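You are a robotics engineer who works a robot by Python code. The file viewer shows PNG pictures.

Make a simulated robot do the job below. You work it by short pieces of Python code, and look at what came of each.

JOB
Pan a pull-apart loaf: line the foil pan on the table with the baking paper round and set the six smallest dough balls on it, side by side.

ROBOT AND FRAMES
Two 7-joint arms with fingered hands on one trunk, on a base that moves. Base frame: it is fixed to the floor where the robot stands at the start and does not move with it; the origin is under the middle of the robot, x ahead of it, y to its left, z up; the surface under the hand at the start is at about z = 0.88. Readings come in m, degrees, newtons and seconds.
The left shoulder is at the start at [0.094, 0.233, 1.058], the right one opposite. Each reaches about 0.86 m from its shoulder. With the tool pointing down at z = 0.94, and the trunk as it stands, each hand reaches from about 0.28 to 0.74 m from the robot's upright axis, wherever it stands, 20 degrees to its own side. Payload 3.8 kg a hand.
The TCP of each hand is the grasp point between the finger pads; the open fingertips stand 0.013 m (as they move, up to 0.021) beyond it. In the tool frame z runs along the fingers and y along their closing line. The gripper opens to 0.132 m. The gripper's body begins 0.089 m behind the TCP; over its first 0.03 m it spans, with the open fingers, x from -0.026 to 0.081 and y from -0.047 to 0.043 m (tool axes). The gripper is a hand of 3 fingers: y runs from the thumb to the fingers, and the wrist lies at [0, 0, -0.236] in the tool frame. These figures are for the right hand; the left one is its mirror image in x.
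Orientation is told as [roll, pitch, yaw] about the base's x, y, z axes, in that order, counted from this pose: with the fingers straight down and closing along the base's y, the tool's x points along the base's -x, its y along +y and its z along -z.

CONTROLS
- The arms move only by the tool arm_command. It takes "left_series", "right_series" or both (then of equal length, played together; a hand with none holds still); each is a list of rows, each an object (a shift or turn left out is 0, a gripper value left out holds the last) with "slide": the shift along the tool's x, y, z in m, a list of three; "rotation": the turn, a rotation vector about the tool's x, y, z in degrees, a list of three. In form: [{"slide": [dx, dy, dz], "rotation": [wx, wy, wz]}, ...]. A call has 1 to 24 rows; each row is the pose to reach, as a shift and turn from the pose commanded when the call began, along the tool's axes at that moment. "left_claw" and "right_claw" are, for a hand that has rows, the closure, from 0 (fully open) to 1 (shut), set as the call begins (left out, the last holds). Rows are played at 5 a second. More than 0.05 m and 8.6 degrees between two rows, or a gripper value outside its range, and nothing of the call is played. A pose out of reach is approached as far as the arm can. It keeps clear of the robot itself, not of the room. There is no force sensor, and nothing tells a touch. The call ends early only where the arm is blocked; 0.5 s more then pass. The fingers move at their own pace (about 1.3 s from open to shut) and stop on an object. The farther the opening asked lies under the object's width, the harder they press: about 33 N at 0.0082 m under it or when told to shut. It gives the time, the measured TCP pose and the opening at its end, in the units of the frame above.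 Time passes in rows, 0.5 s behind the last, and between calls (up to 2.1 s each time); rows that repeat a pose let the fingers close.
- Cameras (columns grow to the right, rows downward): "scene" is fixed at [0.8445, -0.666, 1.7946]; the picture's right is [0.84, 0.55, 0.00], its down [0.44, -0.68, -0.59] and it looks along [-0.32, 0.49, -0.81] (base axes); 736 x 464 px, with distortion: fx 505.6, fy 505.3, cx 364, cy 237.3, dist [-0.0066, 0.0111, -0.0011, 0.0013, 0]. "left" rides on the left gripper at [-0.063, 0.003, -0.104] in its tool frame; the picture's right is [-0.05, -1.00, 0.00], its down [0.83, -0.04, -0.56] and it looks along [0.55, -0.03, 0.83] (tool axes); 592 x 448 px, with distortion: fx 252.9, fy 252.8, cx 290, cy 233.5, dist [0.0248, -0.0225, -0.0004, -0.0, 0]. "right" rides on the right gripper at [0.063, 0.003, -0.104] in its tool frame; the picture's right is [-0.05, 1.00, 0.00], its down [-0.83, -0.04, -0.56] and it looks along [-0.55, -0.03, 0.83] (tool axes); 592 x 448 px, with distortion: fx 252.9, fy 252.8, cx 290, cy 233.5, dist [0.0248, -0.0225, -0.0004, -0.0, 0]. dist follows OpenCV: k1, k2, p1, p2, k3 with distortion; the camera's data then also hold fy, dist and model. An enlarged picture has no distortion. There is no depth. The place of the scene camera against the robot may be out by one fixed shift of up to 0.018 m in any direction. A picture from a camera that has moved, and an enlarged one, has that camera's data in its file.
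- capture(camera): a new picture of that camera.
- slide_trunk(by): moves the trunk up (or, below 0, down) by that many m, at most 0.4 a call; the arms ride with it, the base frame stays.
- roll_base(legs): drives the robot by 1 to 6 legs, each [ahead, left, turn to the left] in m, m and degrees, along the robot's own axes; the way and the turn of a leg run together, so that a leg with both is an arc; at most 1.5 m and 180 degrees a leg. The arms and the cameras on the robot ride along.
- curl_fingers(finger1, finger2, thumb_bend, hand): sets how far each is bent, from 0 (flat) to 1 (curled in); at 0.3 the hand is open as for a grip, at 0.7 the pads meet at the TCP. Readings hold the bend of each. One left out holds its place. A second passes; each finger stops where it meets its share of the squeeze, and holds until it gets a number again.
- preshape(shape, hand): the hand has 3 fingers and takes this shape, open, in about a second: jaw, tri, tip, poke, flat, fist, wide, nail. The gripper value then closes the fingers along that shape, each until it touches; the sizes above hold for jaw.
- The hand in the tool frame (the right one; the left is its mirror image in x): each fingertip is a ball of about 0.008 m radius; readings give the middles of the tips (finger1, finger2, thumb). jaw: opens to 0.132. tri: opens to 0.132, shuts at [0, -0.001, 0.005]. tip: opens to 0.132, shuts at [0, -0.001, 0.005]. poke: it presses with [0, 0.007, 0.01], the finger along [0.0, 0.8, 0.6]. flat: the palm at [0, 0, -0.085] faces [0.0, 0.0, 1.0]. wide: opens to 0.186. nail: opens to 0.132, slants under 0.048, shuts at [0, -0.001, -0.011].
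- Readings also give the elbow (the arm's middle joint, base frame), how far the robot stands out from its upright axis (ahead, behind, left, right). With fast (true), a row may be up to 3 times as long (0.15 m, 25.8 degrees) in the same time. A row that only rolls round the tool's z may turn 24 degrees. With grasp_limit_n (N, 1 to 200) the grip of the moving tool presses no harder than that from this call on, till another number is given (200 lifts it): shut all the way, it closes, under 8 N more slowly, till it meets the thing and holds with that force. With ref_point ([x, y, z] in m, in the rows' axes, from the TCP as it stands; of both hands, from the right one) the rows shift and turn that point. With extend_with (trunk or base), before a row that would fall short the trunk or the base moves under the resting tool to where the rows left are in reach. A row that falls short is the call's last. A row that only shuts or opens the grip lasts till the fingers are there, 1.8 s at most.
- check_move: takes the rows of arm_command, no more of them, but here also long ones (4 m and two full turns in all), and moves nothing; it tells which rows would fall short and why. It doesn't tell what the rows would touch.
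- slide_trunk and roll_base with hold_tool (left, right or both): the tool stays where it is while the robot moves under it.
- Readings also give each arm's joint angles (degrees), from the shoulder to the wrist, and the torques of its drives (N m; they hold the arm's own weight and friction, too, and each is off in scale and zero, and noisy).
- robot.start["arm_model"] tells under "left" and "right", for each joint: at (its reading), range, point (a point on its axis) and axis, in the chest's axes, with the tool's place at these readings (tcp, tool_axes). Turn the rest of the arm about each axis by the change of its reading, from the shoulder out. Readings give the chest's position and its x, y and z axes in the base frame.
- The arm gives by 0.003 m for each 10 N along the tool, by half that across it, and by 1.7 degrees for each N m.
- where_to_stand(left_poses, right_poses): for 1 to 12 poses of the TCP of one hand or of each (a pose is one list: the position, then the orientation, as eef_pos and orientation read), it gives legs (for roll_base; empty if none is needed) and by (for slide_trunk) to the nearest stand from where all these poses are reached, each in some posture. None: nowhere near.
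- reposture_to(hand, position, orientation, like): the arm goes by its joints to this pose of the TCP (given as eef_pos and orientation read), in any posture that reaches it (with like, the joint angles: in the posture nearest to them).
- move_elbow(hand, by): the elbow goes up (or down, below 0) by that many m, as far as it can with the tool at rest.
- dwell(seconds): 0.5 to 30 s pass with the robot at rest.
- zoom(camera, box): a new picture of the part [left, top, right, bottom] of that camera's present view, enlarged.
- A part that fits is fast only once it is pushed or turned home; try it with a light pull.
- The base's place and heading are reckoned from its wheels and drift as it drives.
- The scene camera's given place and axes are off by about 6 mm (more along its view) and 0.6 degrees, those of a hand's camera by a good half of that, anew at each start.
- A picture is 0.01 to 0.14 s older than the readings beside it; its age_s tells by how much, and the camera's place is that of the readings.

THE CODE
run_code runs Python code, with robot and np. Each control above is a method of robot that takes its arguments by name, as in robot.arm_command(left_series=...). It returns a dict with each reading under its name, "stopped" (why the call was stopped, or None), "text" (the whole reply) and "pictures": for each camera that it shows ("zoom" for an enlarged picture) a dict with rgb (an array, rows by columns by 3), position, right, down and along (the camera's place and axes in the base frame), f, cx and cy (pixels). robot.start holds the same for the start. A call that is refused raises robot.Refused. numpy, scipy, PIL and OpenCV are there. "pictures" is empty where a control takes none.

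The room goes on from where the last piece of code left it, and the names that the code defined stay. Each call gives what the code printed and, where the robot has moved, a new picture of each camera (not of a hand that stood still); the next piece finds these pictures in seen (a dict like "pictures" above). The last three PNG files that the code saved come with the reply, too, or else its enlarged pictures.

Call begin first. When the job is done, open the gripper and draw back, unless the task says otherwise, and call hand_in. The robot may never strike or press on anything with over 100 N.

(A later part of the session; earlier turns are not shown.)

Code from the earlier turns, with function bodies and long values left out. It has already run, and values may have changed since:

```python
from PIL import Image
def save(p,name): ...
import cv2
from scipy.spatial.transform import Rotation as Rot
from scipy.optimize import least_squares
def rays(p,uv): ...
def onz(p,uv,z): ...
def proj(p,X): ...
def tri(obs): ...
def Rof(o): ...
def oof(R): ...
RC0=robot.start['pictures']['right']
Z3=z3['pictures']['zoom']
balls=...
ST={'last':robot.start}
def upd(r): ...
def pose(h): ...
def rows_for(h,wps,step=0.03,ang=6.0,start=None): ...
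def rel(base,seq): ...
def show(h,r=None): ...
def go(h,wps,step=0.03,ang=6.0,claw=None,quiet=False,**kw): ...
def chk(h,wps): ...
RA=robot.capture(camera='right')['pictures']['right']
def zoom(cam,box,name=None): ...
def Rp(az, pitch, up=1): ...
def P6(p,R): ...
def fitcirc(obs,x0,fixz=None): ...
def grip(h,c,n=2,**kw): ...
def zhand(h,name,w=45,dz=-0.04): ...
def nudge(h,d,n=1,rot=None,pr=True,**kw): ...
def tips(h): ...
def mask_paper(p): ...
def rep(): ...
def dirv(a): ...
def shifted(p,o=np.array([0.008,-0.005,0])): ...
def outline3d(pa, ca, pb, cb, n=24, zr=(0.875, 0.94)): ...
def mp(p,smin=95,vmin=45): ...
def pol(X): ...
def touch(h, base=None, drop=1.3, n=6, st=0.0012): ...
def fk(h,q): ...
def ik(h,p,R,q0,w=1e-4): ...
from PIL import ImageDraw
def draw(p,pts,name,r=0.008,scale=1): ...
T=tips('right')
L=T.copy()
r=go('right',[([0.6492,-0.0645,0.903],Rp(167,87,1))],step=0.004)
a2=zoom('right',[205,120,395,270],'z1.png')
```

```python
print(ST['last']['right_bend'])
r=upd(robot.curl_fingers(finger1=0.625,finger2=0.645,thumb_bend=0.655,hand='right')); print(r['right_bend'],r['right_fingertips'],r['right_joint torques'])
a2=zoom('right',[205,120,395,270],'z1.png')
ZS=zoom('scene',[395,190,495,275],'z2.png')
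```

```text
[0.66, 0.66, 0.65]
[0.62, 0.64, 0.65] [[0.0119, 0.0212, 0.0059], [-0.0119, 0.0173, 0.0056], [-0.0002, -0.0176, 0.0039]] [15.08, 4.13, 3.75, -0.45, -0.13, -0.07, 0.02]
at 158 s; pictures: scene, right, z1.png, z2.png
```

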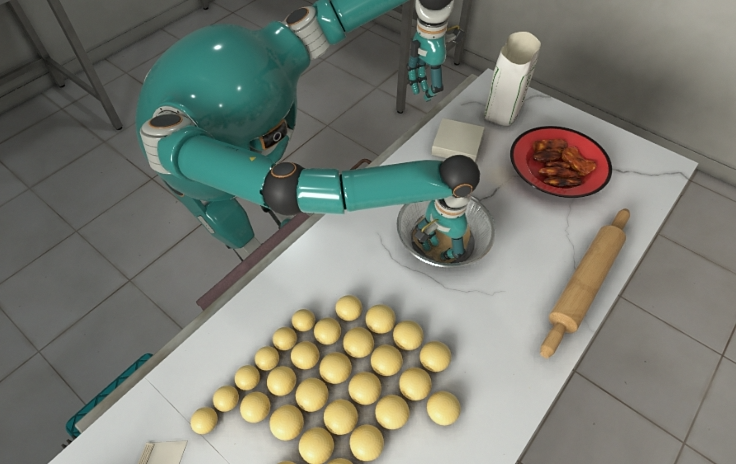

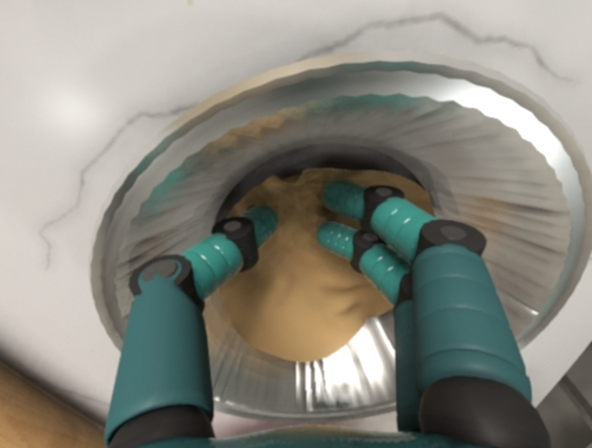

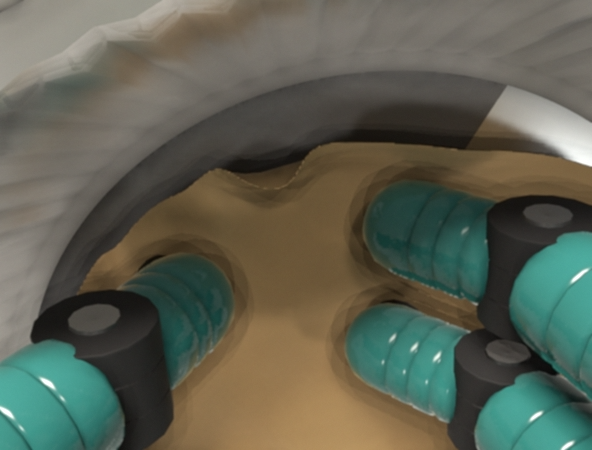

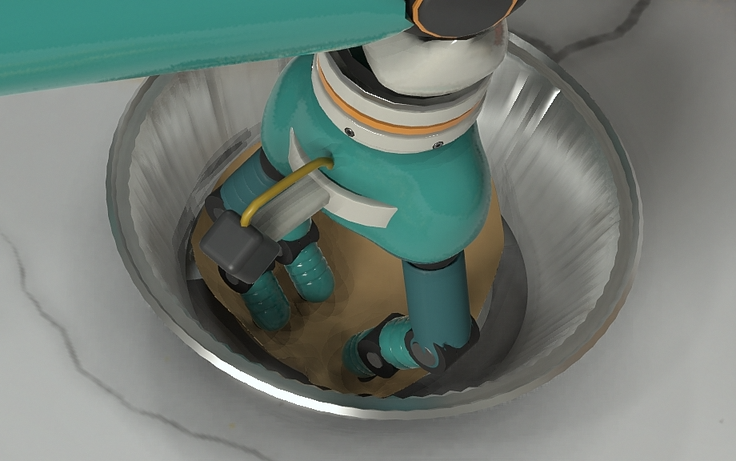

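```python
nudge('right',[0,0,0.012],3)
r=go('right',[([0.643,-0.05,0.95],Rp(175,89,1))],step=0.012)
grip('right',0.3)
r=go('right',[([0.63,-0.065,0.985],Rp(180,88,1))],step=0.012)
RC=robot.capture(camera='right')['pictures']['right']
a2=zoom('right',[190,90,400,280],'z1.png')
ZS=zoom('scene',[395,190,495,275],'z2.png')
```

```text
[0.6502, -0.0646, 0.9088] [2.8, -0.3, 76.9] [17.69, 3.98, 4.71, -0.7, 0.03, 0.13, 0.02] 0.0255 [[0.0119, 0.0212, 0.0059], [-0.0119, 0.0173, 0.0056], [0.0001, -0.0175, 0.004]] None
right t 160.0 pos [0.643, -0.0497, 0.9507] ori [1.4, -0.2, 84.9] open 0.0255 q [133.1, 32.3, -81.1, 43.4, -76.3, 100.0, 46.2] elbow [0.4069, -0.2185, 1.1329] stopped None
right open 0.0917 [0.42, 0.42, 0.43] [[0.0121, 0.0534, 0.0045], [-0.0121, 0.0543, 0.0056], [-0.0008, -0.0551, 0.0051]] None
right t 162.5 pos [0.6297, -0.0667, 0.9838] ori [1.8, -0.2, 90.2] open 0.0919 q [135.3, 36.4, -79.8, 47.8, -75.2, 103.3, 42.4] elbow [0.4023, -0.2432, 1.1517] stopped None
at 163 s; pictures: scene, right, z1.png, z2.png
```

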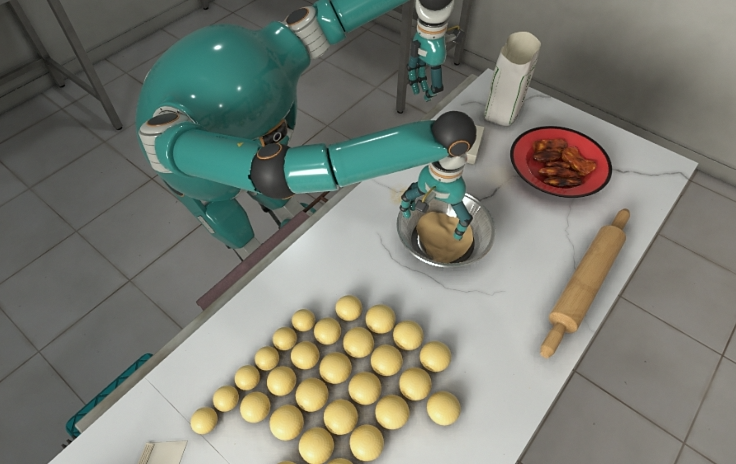

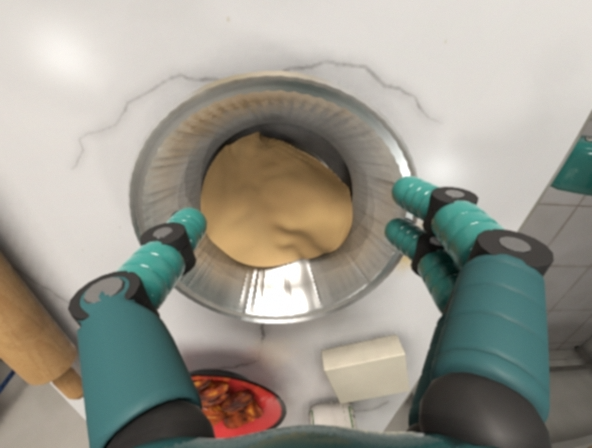

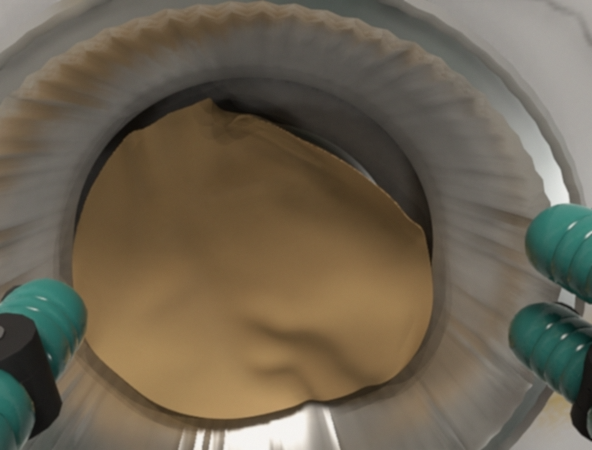

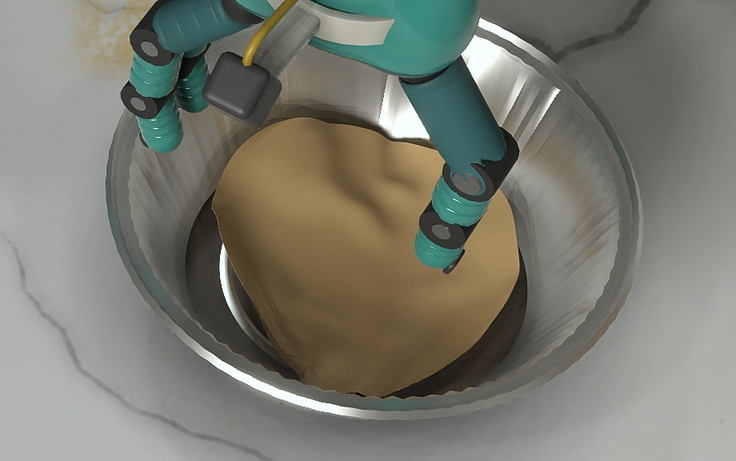

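```python
print('scene pan now',fitcirc([(ZS,[(106,195),(645,245),(370,420),(180,345),(560,372),(610,145)])],[0.63,-0.02,0.1,0.94],0.94))
PC=np.array([0.6425,-0.0265,0.882])
grip('right',0.97)
r=upd(robot.curl_fingers(finger1=0.69,finger2=0.69,thumb_bend=0.69,hand='right')); print(r['right_fingertips'])
RA_=Rp(228,82,1); dA=dirv(228)
th=PC+0.0*dA; th[2]=0.902
ptcp=th-RA_@np.array([0,-0.0105,0.004])
wp=[(ptcp+[-0.01,-0.01,0.06],Rp(228,86,1)),(ptcp+[0,0,0.025],RA_),(ptcp,RA_)]
r=chk('right',wp)
if 'every row' in r['text']:
    r=go('right',wp,step=0.01,ang=6); print(tips('right'),r['right_joint torques'])
ZS=zoom('scene',[395,190,495,275],'z2.png')
```

```text
scene pan now (array([ 0.6348, -0.03  ,  0.1033]), np.float64(0.0029361256697170574))
right open 0.0029 [0.7, 0.7, 0.69] [[0.0128, 0.0079, 0.0052], [-0.0117, 0.0083, 0.0053], [0.0002, -0.0079, 0.0022]] None
[[0.0123, 0.0104, 0.0041], [-0.0123, 0.0089, 0.0048], [0.0006, -0.0107, 0.0036]]
every row is in reach
right fingertips at the last pose, as now bent (base frame): [[0.637, -0.049, 0.904], [0.62, -0.032, 0.904], [0.642, -0.025, 0.902]]
right t 170.7 pos [0.6363, -0.0326, 0.9069] ori [8.0, 0.2, 138.1] open 0.009 q [130.6, 22.2, -81.9, 32.3, -80.9, 103.7, -9.9] elbow [0.4094, -0.1694, 1.1057] stopped None
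[[ 0.6382 -0.0489  0.9043]
 [ 0.6208 -0.0315  0.9033]
 [ 0.6435 -0.0255  0.9018]] [17.33, 5.16, 3.88, -0.2, 0.0, 0.05, 0.06]
at 171 s; pictures: scene, right, z2.png
```

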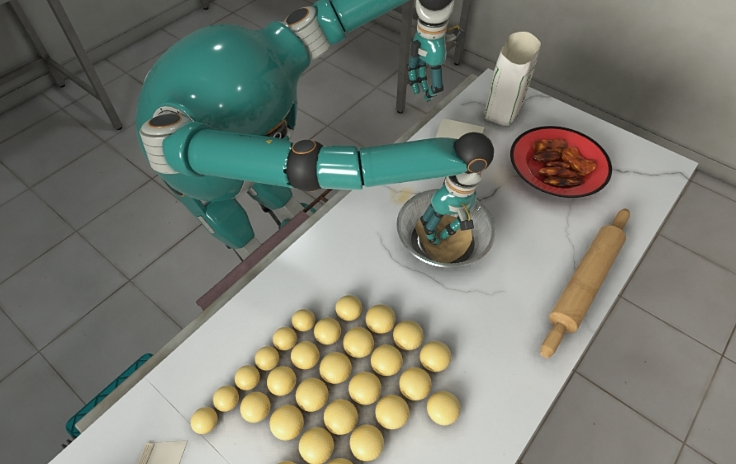

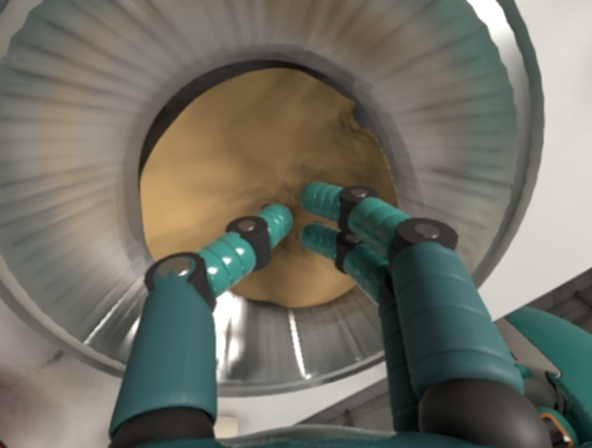

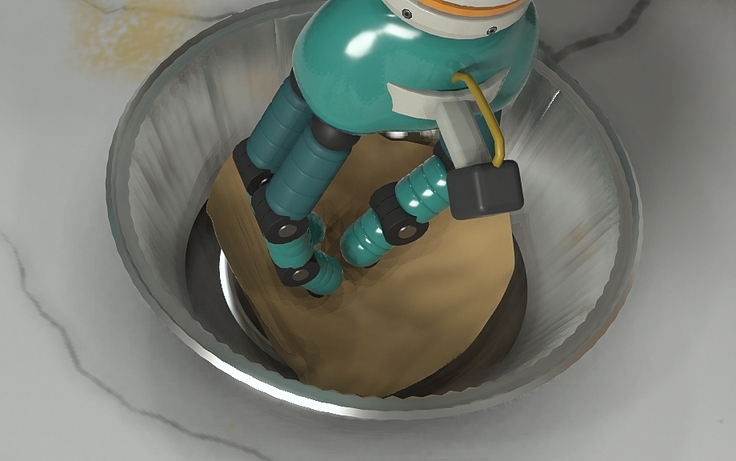

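```python
nudge('right',[0,0,-0.006],2)
touch('right',17.3,drop=1.5,n=7); print(tips('right'))
nudge('right',0.004*dirv(260),2)
r=upd(robot.curl_fingers(finger1=0.6,finger2=0.6,hand='right')); print(r['right_bend'],r['right_joint torques'],tips('right'))
ZS=zoom('scene',[395,190,495,275],'z1.png')
r=upd(robot.curl_fingers(finger1=0.52,finger2=0.52,hand='right')); print(r['right_bend'],r['right_joint torques'],tips('right'))
ZS=zoom('scene',[395,190,495,275],'z2.png')
```

```text
[0.6356, -0.0331, 0.9013] [8.0, 0.2, 138.1] [17.35, 5.41, 3.77, -0.11, -0.08, 0.05, 0.07] 0.009 [[0.0123, 0.0104, 0.0041], [-0.0123, 0.0089, 0.0048], [0.0006, -0.0107, 0.0036]] None
[0.6342, -0.0326, 0.901] [8.0, 0.2, 138.1] [17.44, 5.27, 3.69, -0.19, -0.09, 0.09, 0.06] 0.0089 [[0.0123, 0.0104, 0.0041], [-0.0123, 0.0089, 0.0048], [0.0006, -0.0107, 0.0036]] None
[0.6342, -0.0325, 0.9007] [7.9, 0.2, 138.1] [16.53, 5.17, 3.57, -0.12, -0.09, 0.09, 0.06] 0.0088 [[0.0123, 0.0104, 0.0041], [-0.0123, 0.0089, 0.0048], [0.0006, -0.0107, 0.0036]] None
[0.6363, -0.0329, 0.9011] [7.9, 0.2, 138.1] [15.61, 5.02, 3.18, -0.5, -0.2, 0.07, 0.0] 0.0086 [[0.0123, 0.0104, 0.0041], [-0.0123, 0.0089, 0.0048], [0.0001, -0.0094, 0.0036]] None
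[[ 0.6382 -0.0492  0.8985]
 [ 0.6208 -0.0317  0.8975]
 [ 0.6423 -0.0264  0.8962]]
[0.6336, -0.0359, 0.899] [8.5, 0.2, 138.0] [16.7, 4.29, 3.18, -0.4, -0.14, 0.18, 0.01] 0.0084 [[0.0123, 0.0104, 0.0041], [-0.0123, 0.0089, 0.0048], [0.0001, -0.0094, 0.0036]] None
[0.6, 0.6, 0.69] [16.35, 4.17, 3.46, -0.27, -0.06, 0.09, 0.03] [[ 0.626  -0.0624  0.8984]
 [ 0.6081 -0.0472  0.898 ]
 [ 0.6397 -0.0296  0.8941]]
[0.52, 0.52, 0.69] [16.36, 4.19, 3.45, -0.24, -0.06, 0.09, 0.04] [[ 0.6176 -0.0714  0.8999]
 [ 0.5994 -0.0556  0.8996]
 [ 0.6396 -0.0295  0.894 ]]
at 176 s; pictures: scene, right, z1.png, z2.png
```

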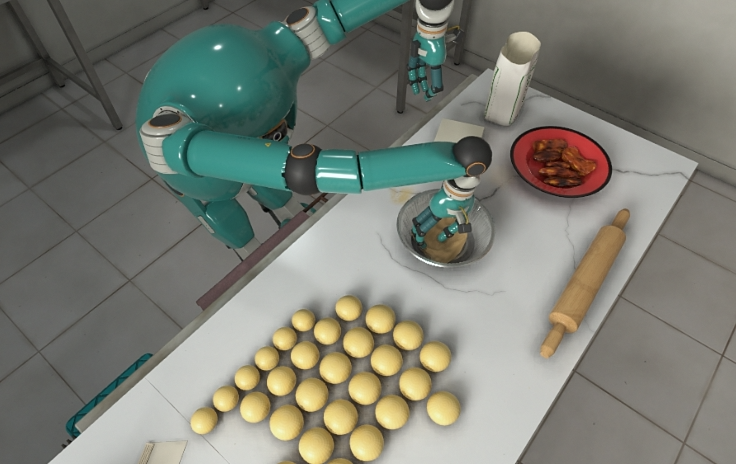

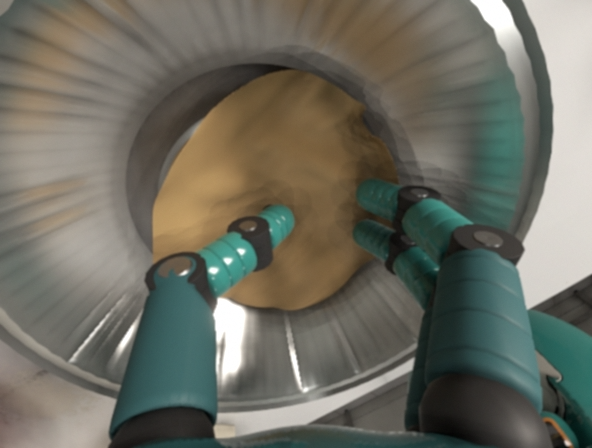

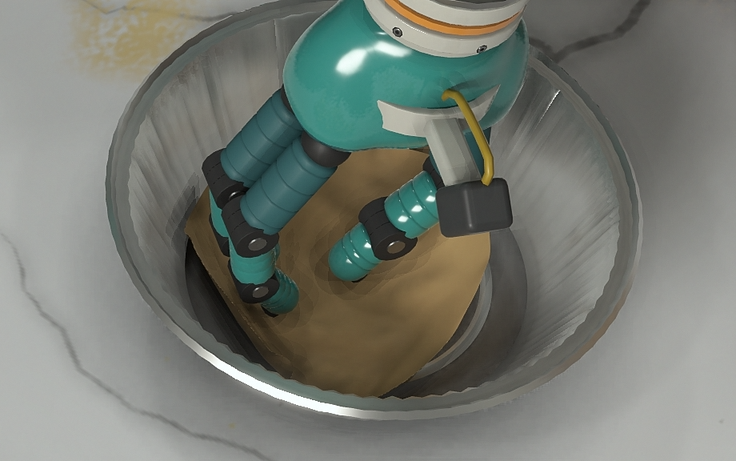

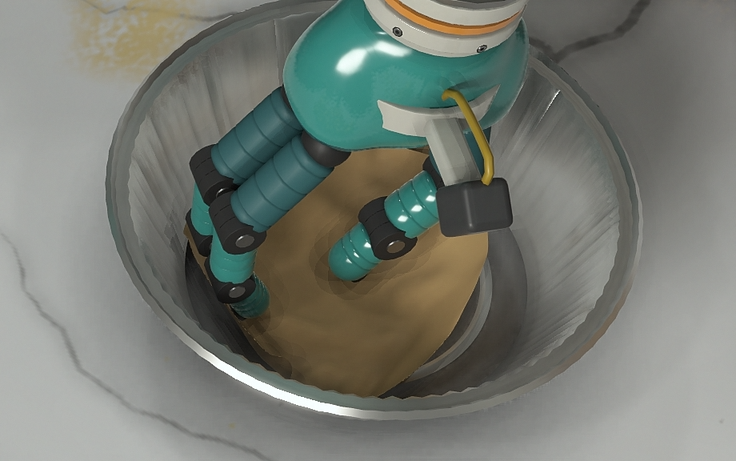

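```python
r=go('right',[([PC[0]-0.003,PC[1]-0.003,0.9045],Rp(228,89,1))],step=0.003,ang=2,claw=None); print(tips('right'))
r=upd(robot.curl_fingers(finger1=0.47,finger2=0.47,thumb_bend=0.55,hand='right')); print(r['right_bend'],tips('right'))
r=upd(robot.curl_fingers(thumb_bend=0.42,hand='right')); print(r['right_bend'],r['right_joint torques'],tips('right'),[pol(x) for x in tips('right')])
ZS=zoom('scene',[395,190,495,275],'z1.png')
```

```text
right t 176.7 pos [0.6395, -0.0308, 0.9053] ori [1.1, 0.2, 138.1] open 0.0345 q [128.8, 30.4, -79.4, 47.2, -80.7, 96.5, -2.9] elbow [0.4118, -0.2118, 1.108] stopped None
[[ 0.6237 -0.0662  0.9015]
 [ 0.6055 -0.0504  0.9012]
 [ 0.6466 -0.0223  0.901 ]]
[0.47, 0.47, 0.56] [[ 0.6182 -0.0733  0.9017]
 [ 0.6003 -0.0567  0.9012]
 [ 0.6619 -0.0068  0.9008]]
[0.47, 0.47, 0.44] [17.4, 4.81, 4.82, -0.3, -0.05, 0.03, 0.03] [[ 0.6182 -0.0732  0.9017]
 [ 0.6003 -0.0566  0.9012]
 [ 0.6759  0.0104  0.8995]] [(-118, 0.053, 0.02), (-145, 0.052, 0.019), (48, 0.05, 0.018)]
at 179 s; pictures: scene, right, z1.png
```

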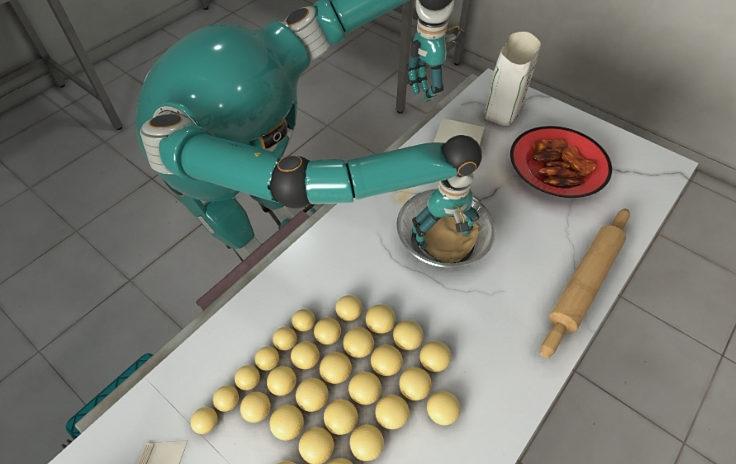

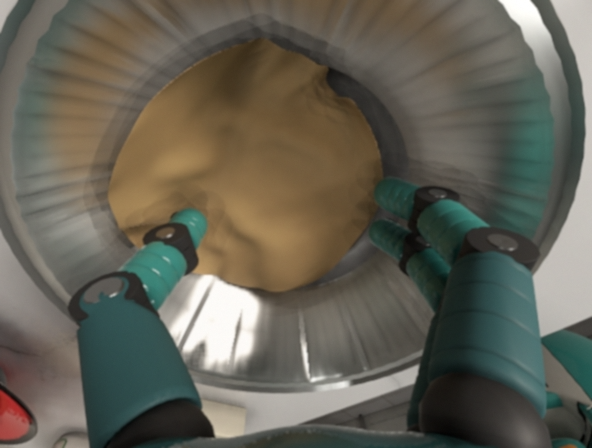

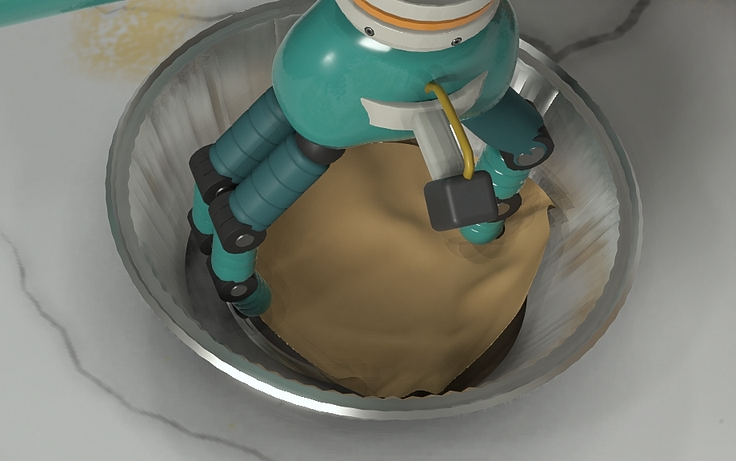

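```python
nudge('right',[0,0,0.02],4)
r=go('right',[([0.63,-0.045,0.97],Rp(200,88,1)),([0.63,-0.065,0.985],Rp(180,88,1))],step=0.012)
RC=robot.capture(camera='right')['pictures']['right']
a2=zoom('right',[180,100,390,290],'z1.png')
ZS=zoom('scene',[395,190,495,275],'z2.png')
```

```text
[0.6405, -0.0287, 0.9235] [1.1, 0.1, 138.1] [17.75, 4.24, 4.6, -0.54, -0.08, 0.1, 0.0] 0.0863 [[0.0127, 0.0459, 0.0043], [-0.0117, 0.0455, 0.0048], [-0.0002, -0.0549, 0.0045]] None
right t 181.8 pos [0.6303, -0.0662, 0.987] ori [1.8, -0.4, 89.5] open 0.0863 q [135.1, 36.1, -78.8, 47.0, -76.0, 103.9, 42.6] elbow [0.4029, -0.2409, 1.1518] stopped None
at 182 s; pictures: scene, right, z1.png, z2.png
```

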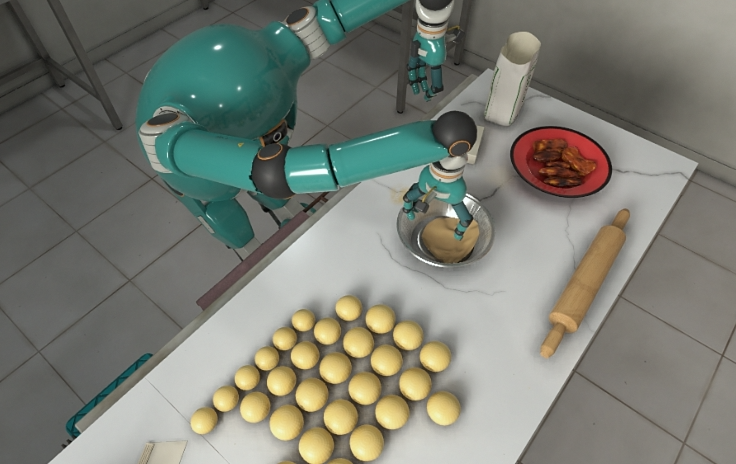

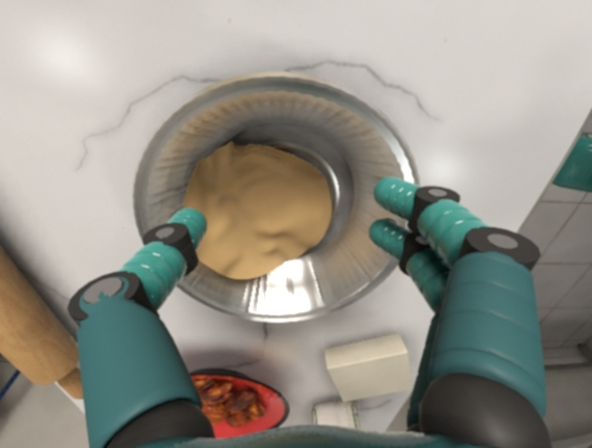

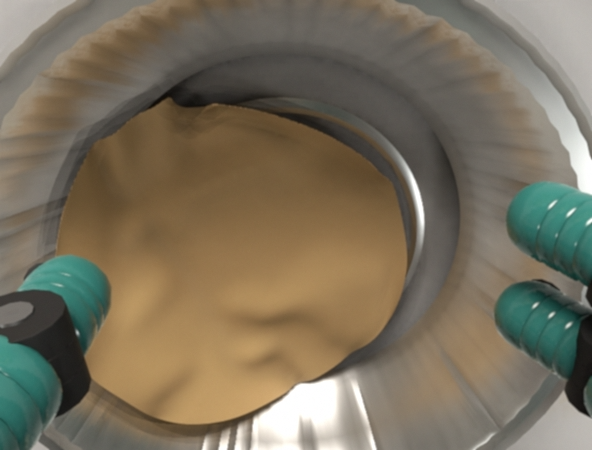

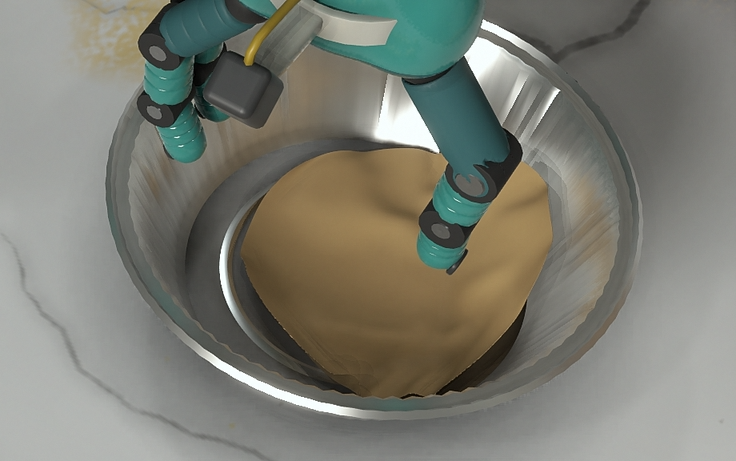

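```python
upd(robot.preshape(shape='jaw',hand='right')) if False else None
grip('right',0.89)
RD=Rp(180,88.5,1)
st=PC+[0.008,0.006,0.022]
wp=[(st+[-0.005,-0.005,0.04],RD),(st,RD)]
r=go('right',wp,step=0.008); print(tips('right'),r['right_joint torques'])
touch('right',r['right_joint torques'][0],drop=1.3,n=7); print(tips('right'))
nudge('right',[-0.009,-0.007,0],5)
a2=zoom('right',[150,100,430,340],'z1.png')
ZS=zoom('scene',[395,190,495,275],'z2.png')
```

```text
right open 0.014 [0.66, 0.66, 0.66] [[0.0116, 0.0156, 0.0048], [-0.0121, 0.0151, 0.0051], [0.0002, -0.0167, 0.004]] None
right t 186.9 pos [0.6494, -0.021, 0.9022] ori [1.7, 0.1, 89.8] open 0.0147 q [129.6, 25.7, -80.9, 37.4, -79.1, 96.7, 40.4] elbow [0.4107, -0.1867, 1.1052] stopped None
[[ 0.6336 -0.0326  0.8979]
 [ 0.6342 -0.0089  0.8975]
 [ 0.666  -0.0213  0.8977]] [18.01, 4.64, 4.09, -0.42, -0.01, 0.06, 0.01]
[0.6502, -0.0216, 0.9011] [1.7, 0.1, 89.8] [17.34, 5.31, 4.08, -0.08, -0.05, -0.01, 0.06] 0.0147 [[0.0116, 0.0156, 0.0048], [-0.0121, 0.0151, 0.0051], [0.0002, -0.0167, 0.004]] None
[0.6499, -0.0213, 0.8995] [1.7, 0.1, 89.8] [17.45, 5.28, 4.11, -0.1, -0.05, -0.02, 0.05] 0.0147 [[0.0116, 0.0156, 0.0048], [-0.0121, 0.0151, 0.0051], [0.0002, -0.0167, 0.004]] None
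[0.6488, -0.0228, 0.898] [1.7, 0.1, 89.8] [17.43, 5.13, 4.06, -0.07, -0.03, 0.03, 0.05] 0.0147 [[0.0116, 0.0156, 0.0048], [-0.0121, 0.0151, 0.0051], [0.0002, -0.0167, 0.004]] None
[0.6488, -0.0227, 0.8979] [1.6, 0.2, 89.8] [16.29, 4.91, 3.92, -0.01, -0.07, 0.01, 0.06] 0.0148 [[0.0116, 0.0156, 0.0048], [-0.0121, 0.0151, 0.0051], [0.0002, -0.0167, 0.004]] None
[[ 0.633  -0.0343  0.8936]
 [ 0.6336 -0.0106  0.8932]
 [ 0.6654 -0.023   0.8934]]
[0.6414, -0.0273, 0.8995] [1.3, 0.1, 89.9] [14.57, 4.27, 3.86, 0.05, 0.12, 0.18, 0.07] 0.0141 [[0.0116, 0.0156, 0.0048], [-0.0121, 0.0151, 0.0051], [0.0, -0.0169, 0.0041]] None
at 190 s; pictures: scene, right, z1.png, z2.png
```

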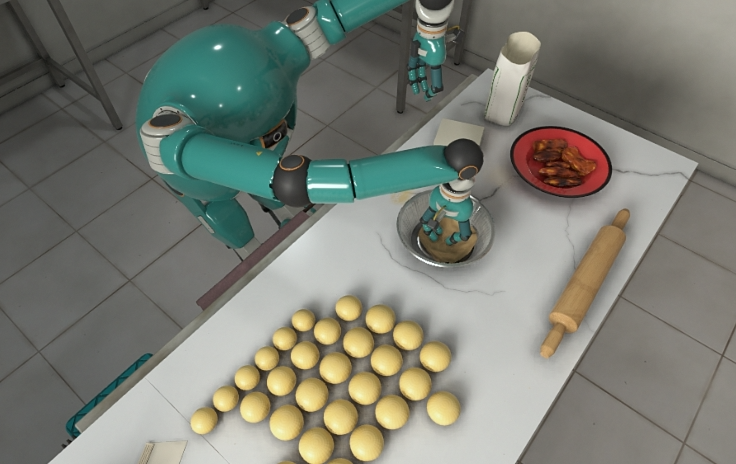

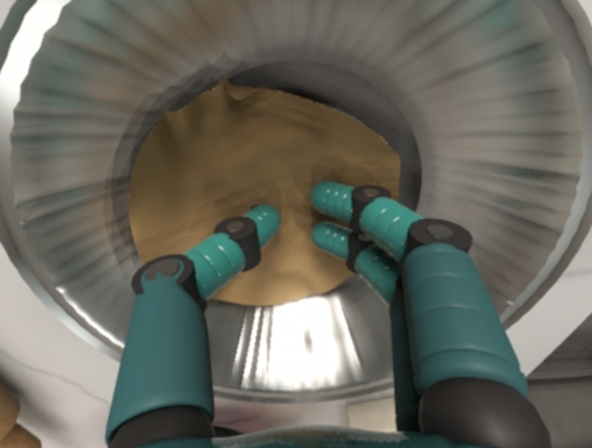

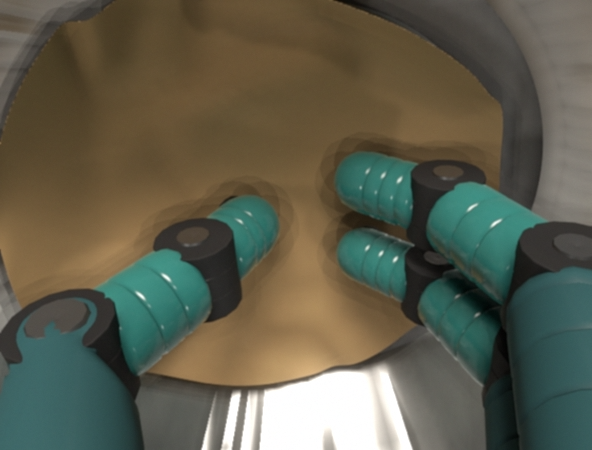

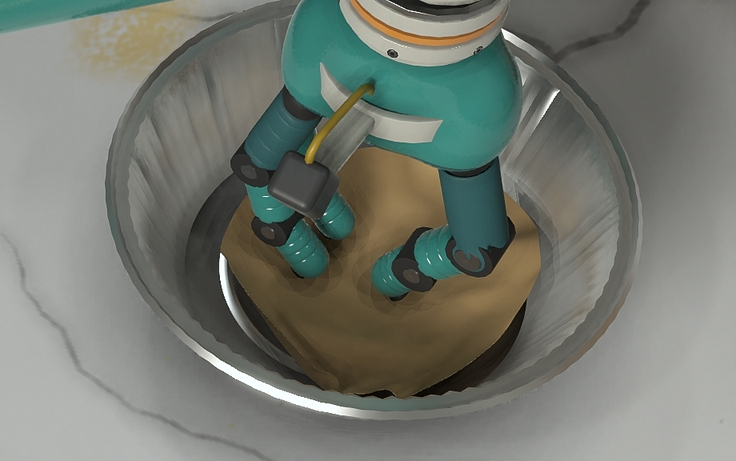

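```python
nudge('right',[-0.008,-0.002,0.0005],4)
nudge('right',[0,0,0.02],4)
r=go('right',[([0.63,-0.045,0.96],None)],step=0.012,claw=0.3)
r=go('right',[([0.63,-0.065,0.985],Rp(180,88,1))],step=0.012)
RC=robot.capture(camera='right')['pictures']['right']
a2=zoom('right',[180,100,390,290],'z1.png')
ZS=zoom('scene',[395,190,495,275],'z2.png')
```

```text
[0.6328, -0.0312, 0.898] [1.6, 0.0, 89.9] [16.48, 4.0, 4.49, -0.62, 0.04, 0.19, 0.01] 0.0153 [[0.0116, 0.0156, 0.0048], [-0.0121, 0.0151, 0.0051], [0.0001, -0.0162, 0.0036]] None
[0.6327, -0.0299, 0.9187] [1.6, 0.1, 89.9] [17.58, 4.11, 4.95, -0.82, -0.03, 0.08, 0.03] 0.0138 [[0.0116, 0.0156, 0.0048], [-0.0121, 0.0151, 0.0051], [0.0001, -0.0162, 0.0036]] None
right t 193.8 pos [0.6294, -0.0456, 0.9594] ori [1.6, 0.0, 89.9] open 0.0906 q [133.7, 33.7, -81.3, 47.7, -75.3, 100.2, 44.3] elbow [0.4075, -0.2256, 1.1411] stopped None
right t 194.9 pos [0.6311, -0.0663, 0.9858] ori [2.1, -0.2, 90.1] open 0.0906 q [135.5, 35.5, -80.8, 45.9, -74.7, 103.4, 41.4] elbow [0.4035, -0.2358, 1.154] stopped None
at 195 s; pictures: scene, right, z1.png, z2.png
```

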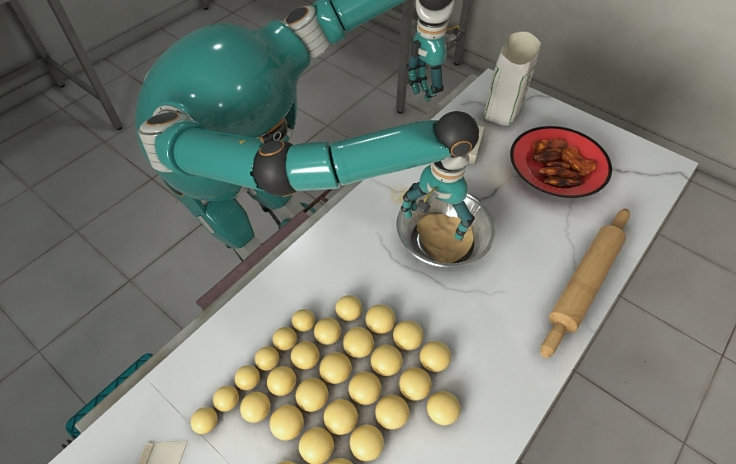

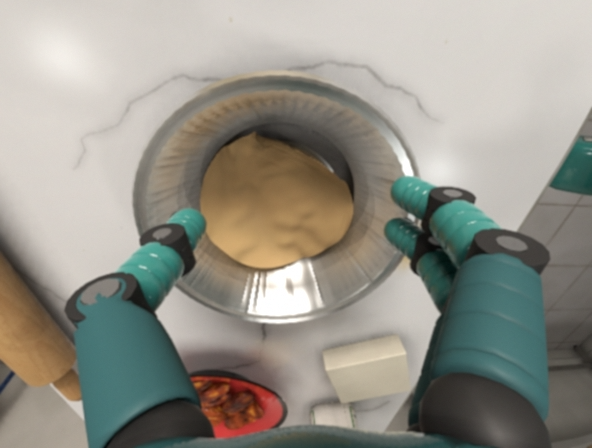

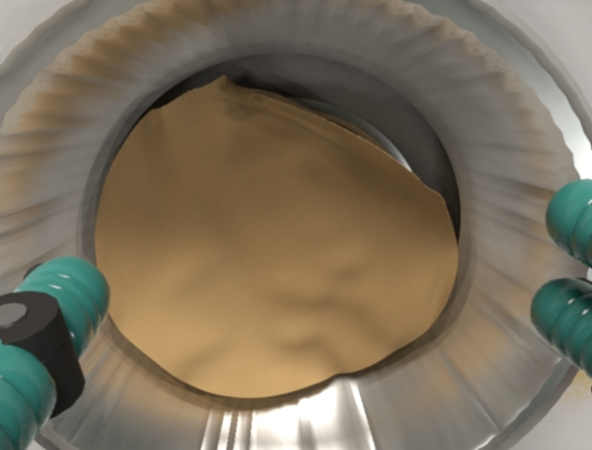

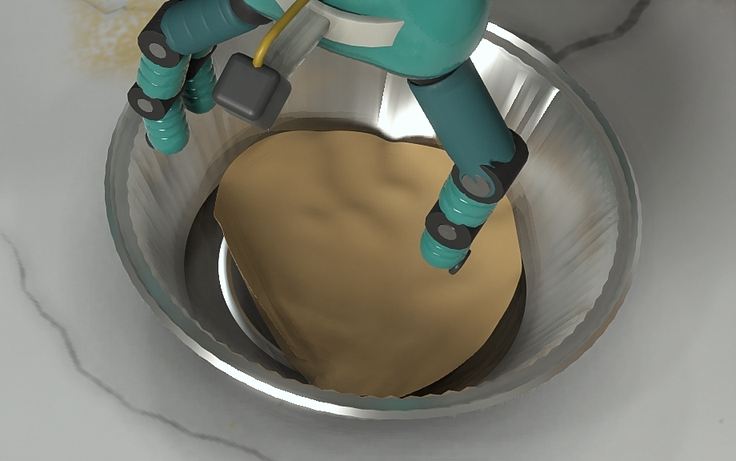

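```python
V=[]
for p_,az in [([0.55,-0.33,1.02],180),([0.49,-0.48,1.0],180),([0.46,-0.50,1.0],110),([0.56,-0.46,1.0],265),([0.49,-0.58,0.985],180)]:
    r=go('right',[(p_,Rp(az,90,1))],step=0.03,ang=8)
    r=upd(robot.dwell(seconds=0.5))
    pic=robot.capture(camera='right')['pictures']['right']; V.append((pic,pose('right')))
save(V[1][0],'z1.png'); save(V[2][0],'z2.png'); save(V[3][0],'z3.png')
```

```text
right t 197.4 pos [0.5491, -0.3296, 1.019] ori [0.0, 0.1, 90.2] open 0.0906 q [132.4, 80.6, -77.8, 82.0, -73.3, 107.3, 33.2] elbow [0.2964, -0.4642, 1.1603] stopped None
right t 199.5 pos [0.488, -0.4772, 1.0023] ori [-0.1, 0.0, 89.7] open 0.0906 q [125.7, 99.9, -76.0, 84.2, -75.8, 107.6, 15.2] elbow [0.2075, -0.5215, 1.1408] stopped None
right t 202.3 pos [0.4624, -0.5024, 0.9993] ori [0.3, -0.1, 19.9] open 0.0906 q [122.4, 105.1, -73.6, 86.2, -75.3, 107.7, 81.9] elbow [0.1832, -0.5319, 1.1379] stopped None
right t 207.2 pos [0.5598, -0.4595, 0.9996] ori [0.3, 0.5, 175.4] open 0.0906 q [120.7, 85.8, -68.7, 67.8, -83.0, 109.2, -73.7] elbow [0.2796, -0.4859, 1.1354] stopped None
right t 210.3 pos [0.4905, -0.5805, 0.9857] ori [-0.1, -0.1, 90.1] open 0.0906 q [113.6, 99.7, -68.1, 65.5, -82.2, 107.1, -5.5] elbow [0.2088, -0.5235, 1.1308] stopped None
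at 211 s; pictures: scene, right, z1.png, z2.png, z3.png
```

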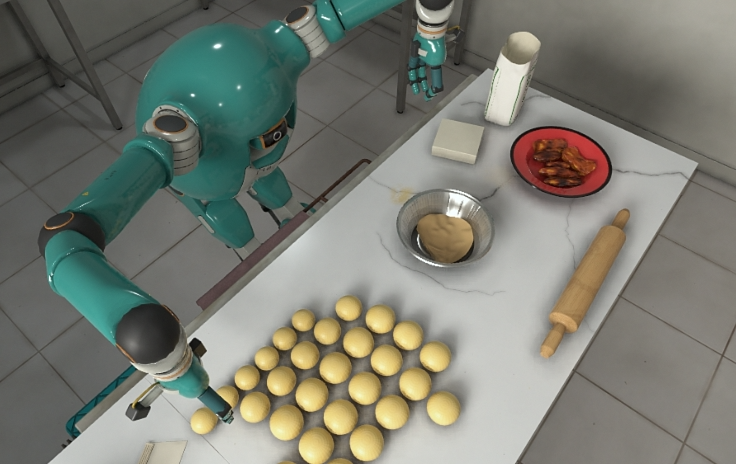

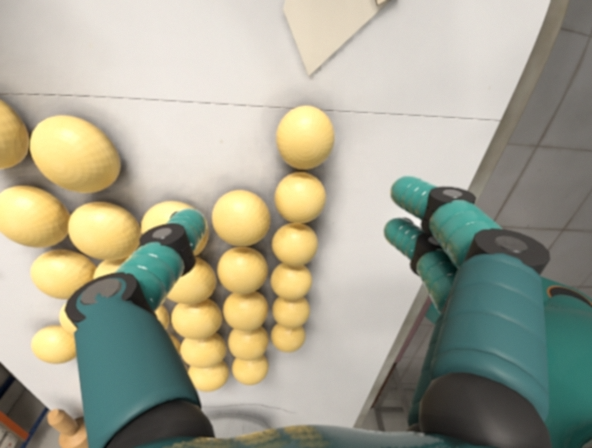

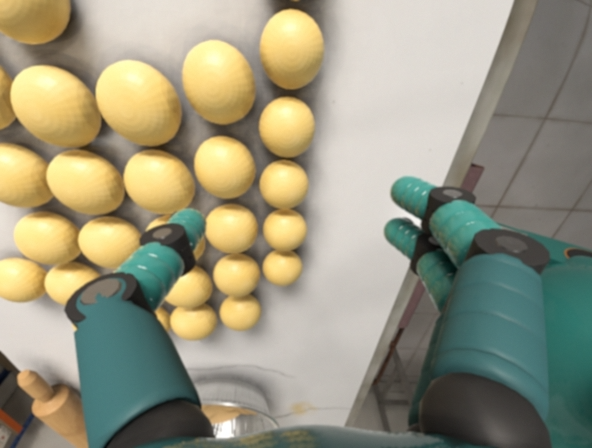

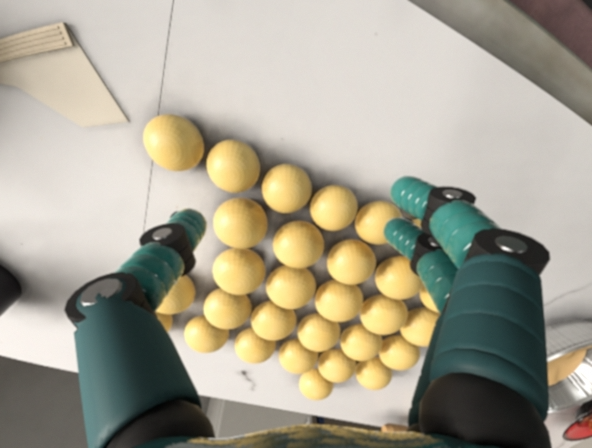

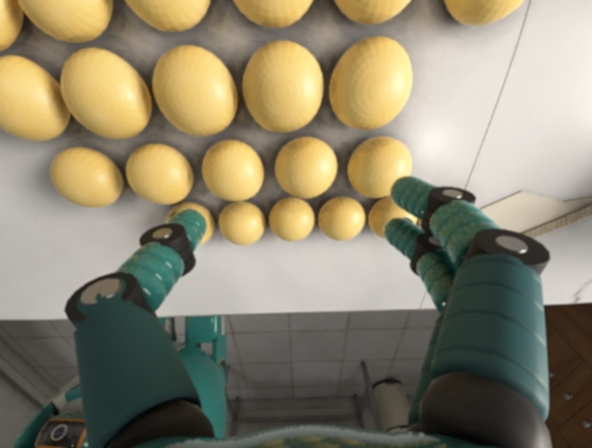

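```python
from skimage import measure
```

```text
Traceback (most recent call last):
  File "code65", line 2, in <module>
    from skimage import measure
ModuleNotFoundError: No module named 'skimage'
at 211 s; pictures: none, as the robot has not moved
```

```python
def yedges(p,thr=None):
    im=np.asarray(p['rgb']).astype(np.float32)
    y=(im[...,0]+im[...,1])/2-im[...,2]
    yn=y/(im.max(2)+20)
    big=cv2.resize(yn,None,fx=3,fy=3,interpolation=cv2.INTER_CUBIC)
    m=(big>(0.2 if thr is None else thr)).astype(np.uint8)
    cs,_=cv2.findContours(m,cv2.RETR_LIST,cv2.CHAIN_APPROX_NONE)
    P=np.concatenate([c[::5,0,:] for c in cs if len(c)>40]).astype(float)
    P=(P+0.5)/3-0.5
    H,W=yn.shape
    return P[(P[:,0]>2)&(P[:,1]>2)&(P[:,0]<W-3)&(P[:,1]<H-3)]
def camfix(p,x):
    # x: shift (right,down,along) and small rotation in the camera's own axes
    C=np.stack([p['right'],p['down'],p['along']],1); q=dict(p)
    q['position']=p['position']+C@x[:3]; C2=C@Rot.from_rotvec(x[3:6]).as_matrix()
    q['right'],q['down'],q['along']=C2.T; return q
B0=[]
for u,v,r_ in balls:
    X=onz(Z3,[u,v],0.905); dd=(X-Z3['position'])@Z3['along']; B0.append([X[0]+0.003,X[1]+0.002,r_*dd/Z3['f']*0.98])
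B0+= [[0.652,-0.595,0.029],[0.722,-0.617,0.029],[0.724,-0.545,0.029]]
B0=np.array(B0); NB=len(B0)
views=[v[0] for v in V]+[RA,RC0]
E=[yedges(p) for p in views]; ES=yedges(Z3)[::2]
def unpack(x): return x[:6],x[6:12],x[12],x[13:].reshape(-1,3)
def resid_all(p,P,B,z0):
    r=rays(p,P); C=np.c_[B[:,:2],z0+B[:,2]]-p['position']; L=np.linalg.norm(C,axis=1)
    return (np.arccos(np.clip(r@(C/L[:,None]).T,-1,1))-np.arcsin(B[:,2]/L))*253
x=np.r_[[-0.004,-0.0015,-0.004,0,0,0],np.zeros(6),0.880,B0.ravel()]
for it,th in enumerate([9,7,5,3,2,1.5]):
    cx,sx,z0,B=unpack(x); A=[]
    for p,P,k in [(p,P,0) for p,P in zip(views,E)]+[(Z3,ES,1)]:
        q=camfix(p,sx if k else cx); D=resid_all(q,P,B,z0)*(3 if k else 1); j=np.abs(D).argmin(1); ok=np.abs(D[np.arange(len(j)),j])<th
        A.append((p,P[ok],j[ok],k))
    def f(x):
        cx,sx,z0,B=unpack(x); out=[]
        for p,P,j,k in A:
            q=camfix(p,sx if k else cx); r=rays(q,P); C=np.c_[B[j,:2],z0+B[j,2]]-q['position']; L=np.linalg.norm(C,axis=1)
            out.append((np.arccos(np.clip((r*C).sum(1)/L,-1,1))-np.arcsin(B[j,2]/L))*253*(3 if k else 1))
        out+= [cx[:3]/0.004,cx[3:]/0.006,sx[:3]/0.012,sx[3:]/0.01,[(z0-0.880)/0.0003],((B-B0)/0.02).ravel()]
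        return np.concatenate(out)
    s=least_squares(f,x,loss='soft_l1',f_scale=0.7,x_scale=0.001,max_nfev=12); x=s.x
    print(it,[len(a_[1]) for a_ in A],np.sqrt(np.mean(s.fun**2)),x[:13])
CX,SX,Z0,BB=unpack(x); print(np.c_[BB[:,:2],2*BB[:,2]])
def balldraw(p,name):
    im=Image.fromarray(np.asarray(p['rgb']).astype(np.uint8)); dr=ImageDraw.Draw(im)
    for bx,by,r in BB:
        X=np.array([bx,by,Z0+r]); v=X-p['position']; L=np.linalg.norm(v); v/=L
        if v@p['along']<0.55: continue
        e=np.cross(v,[0.3,0.5,0.8]); e/=np.linalg.norm(e); f_=np.cross(v,e); t=np.linspace(0,2*np.pi,40)
        dr.line([tuple(u) for u in proj(p,X+r/np.sqrt(1-(r/L)**2)*(np.cos(t)[:,None]*e+np.sin(t)[:,None]*f_))],fill=(255,0,0))
    im.save(name)
balldraw(camfix(views[1],CX),'z1.png'); balldraw(camfix(views[3],CX),'z2.png'); balldraw(camfix(RA,CX),'z3.png')
```

```text
0 [1524, 1663, 1222, 1509, 1354, 1389, 655, 1630] 3.23145156225283 [-0.0016  0.0031 -0.0059  0.0051 -0.0036  0.0031 -0.0066 -0.0117  0.0153 -0.0167  0.0117 -0.0076  0.8717]
1 [1549, 1691, 1230, 1723, 1356, 1433, 654, 1620] 1.7638780602837176 [-0.0015  0.0205 -0.0352 -0.0032 -0.0019  0.0028  0.0031 -0.0353 -0.009  -0.0216  0.0029 -0.0069  0.9025]
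2 [1539, 1667, 1205, 1699, 1326, 1412, 646, 1620] 1.2070087025430314 [-0.0014  0.0071 -0.0168 -0.0071 -0.0023  0.0027  0.0035 -0.0142  0.0085 -0.0136  0.0026 -0.0064  0.8797]
3 [1528, 1593, 1167, 1654, 1234, 1392, 629, 1619] 1.0247061424677044 [-0.0013  0.0069 -0.0174 -0.0088 -0.0025  0.0024  0.0042 -0.0132  0.0075 -0.0123  0.002  -0.0063  0.8799]
4 [1475, 1496, 1074, 1575, 1029, 1302, 552, 1607] 0.8435141056652582 [-0.0012  0.0068 -0.0174 -0.0094 -0.0025  0.0011  0.0059 -0.0149  0.0079 -0.0139 -0.     -0.0071  0.8799]
5 [1392, 1401, 959, 1456, 852, 1181, 455, 1550] 0.6947246738564355 [-0.0011  0.0068 -0.0174 -0.0095 -0.0025 -0.0003  0.009  -0.0178  0.0083 -0.0167 -0.0034 -0.0071  0.88  ]
[[ 0.4794 -0.5973  0.0465]
 [ 0.4857 -0.5488  0.0456]
 [ 0.4927 -0.4991  0.0466]
 [ 0.4988 -0.4502  0.0464]
 [ 0.501  -0.4016  0.0464]
 [ 0.5071 -0.3514  0.0459]
 [ 0.566  -0.2817  0.0525]
 [ 0.5598 -0.3449  0.0535]
 [ 0.5538 -0.4074  0.0538]
 [ 0.5477 -0.4695  0.054 ]
 [ 0.539  -0.5309  0.0526]
 [ 0.63   -0.2689  0.0573]
 [ 0.6222 -0.3322  0.0586]
 [ 0.6145 -0.3965  0.059 ]
 [ 0.6085 -0.4591  0.0595]
 [ 0.6019 -0.5205  0.0581]
 [ 0.6923 -0.2681  0.0566]
 [ 0.6845 -0.3325  0.0583]
 [ 0.6801 -0.3979  0.0586]
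 [ 0.6736 -0.4626  0.0603]
 [ 0.6662 -0.5242  0.0582]
 [ 0.7548 -0.2765  0.0561]
 [ 0.7503 -0.3414  0.0581]
 [ 0.7412 -0.407   0.0578]
 [ 0.733  -0.4727  0.0574]
 [ 0.813  -0.351   0.0553]
 [ 0.6573 -0.5936  0.0575]
 [ 0.7191 -0.6166  0.056 ]
 [ 0.7208 -0.5433  0.057 ]]
at 211 s; pictures: z1.png, z2.png, z3.png
```

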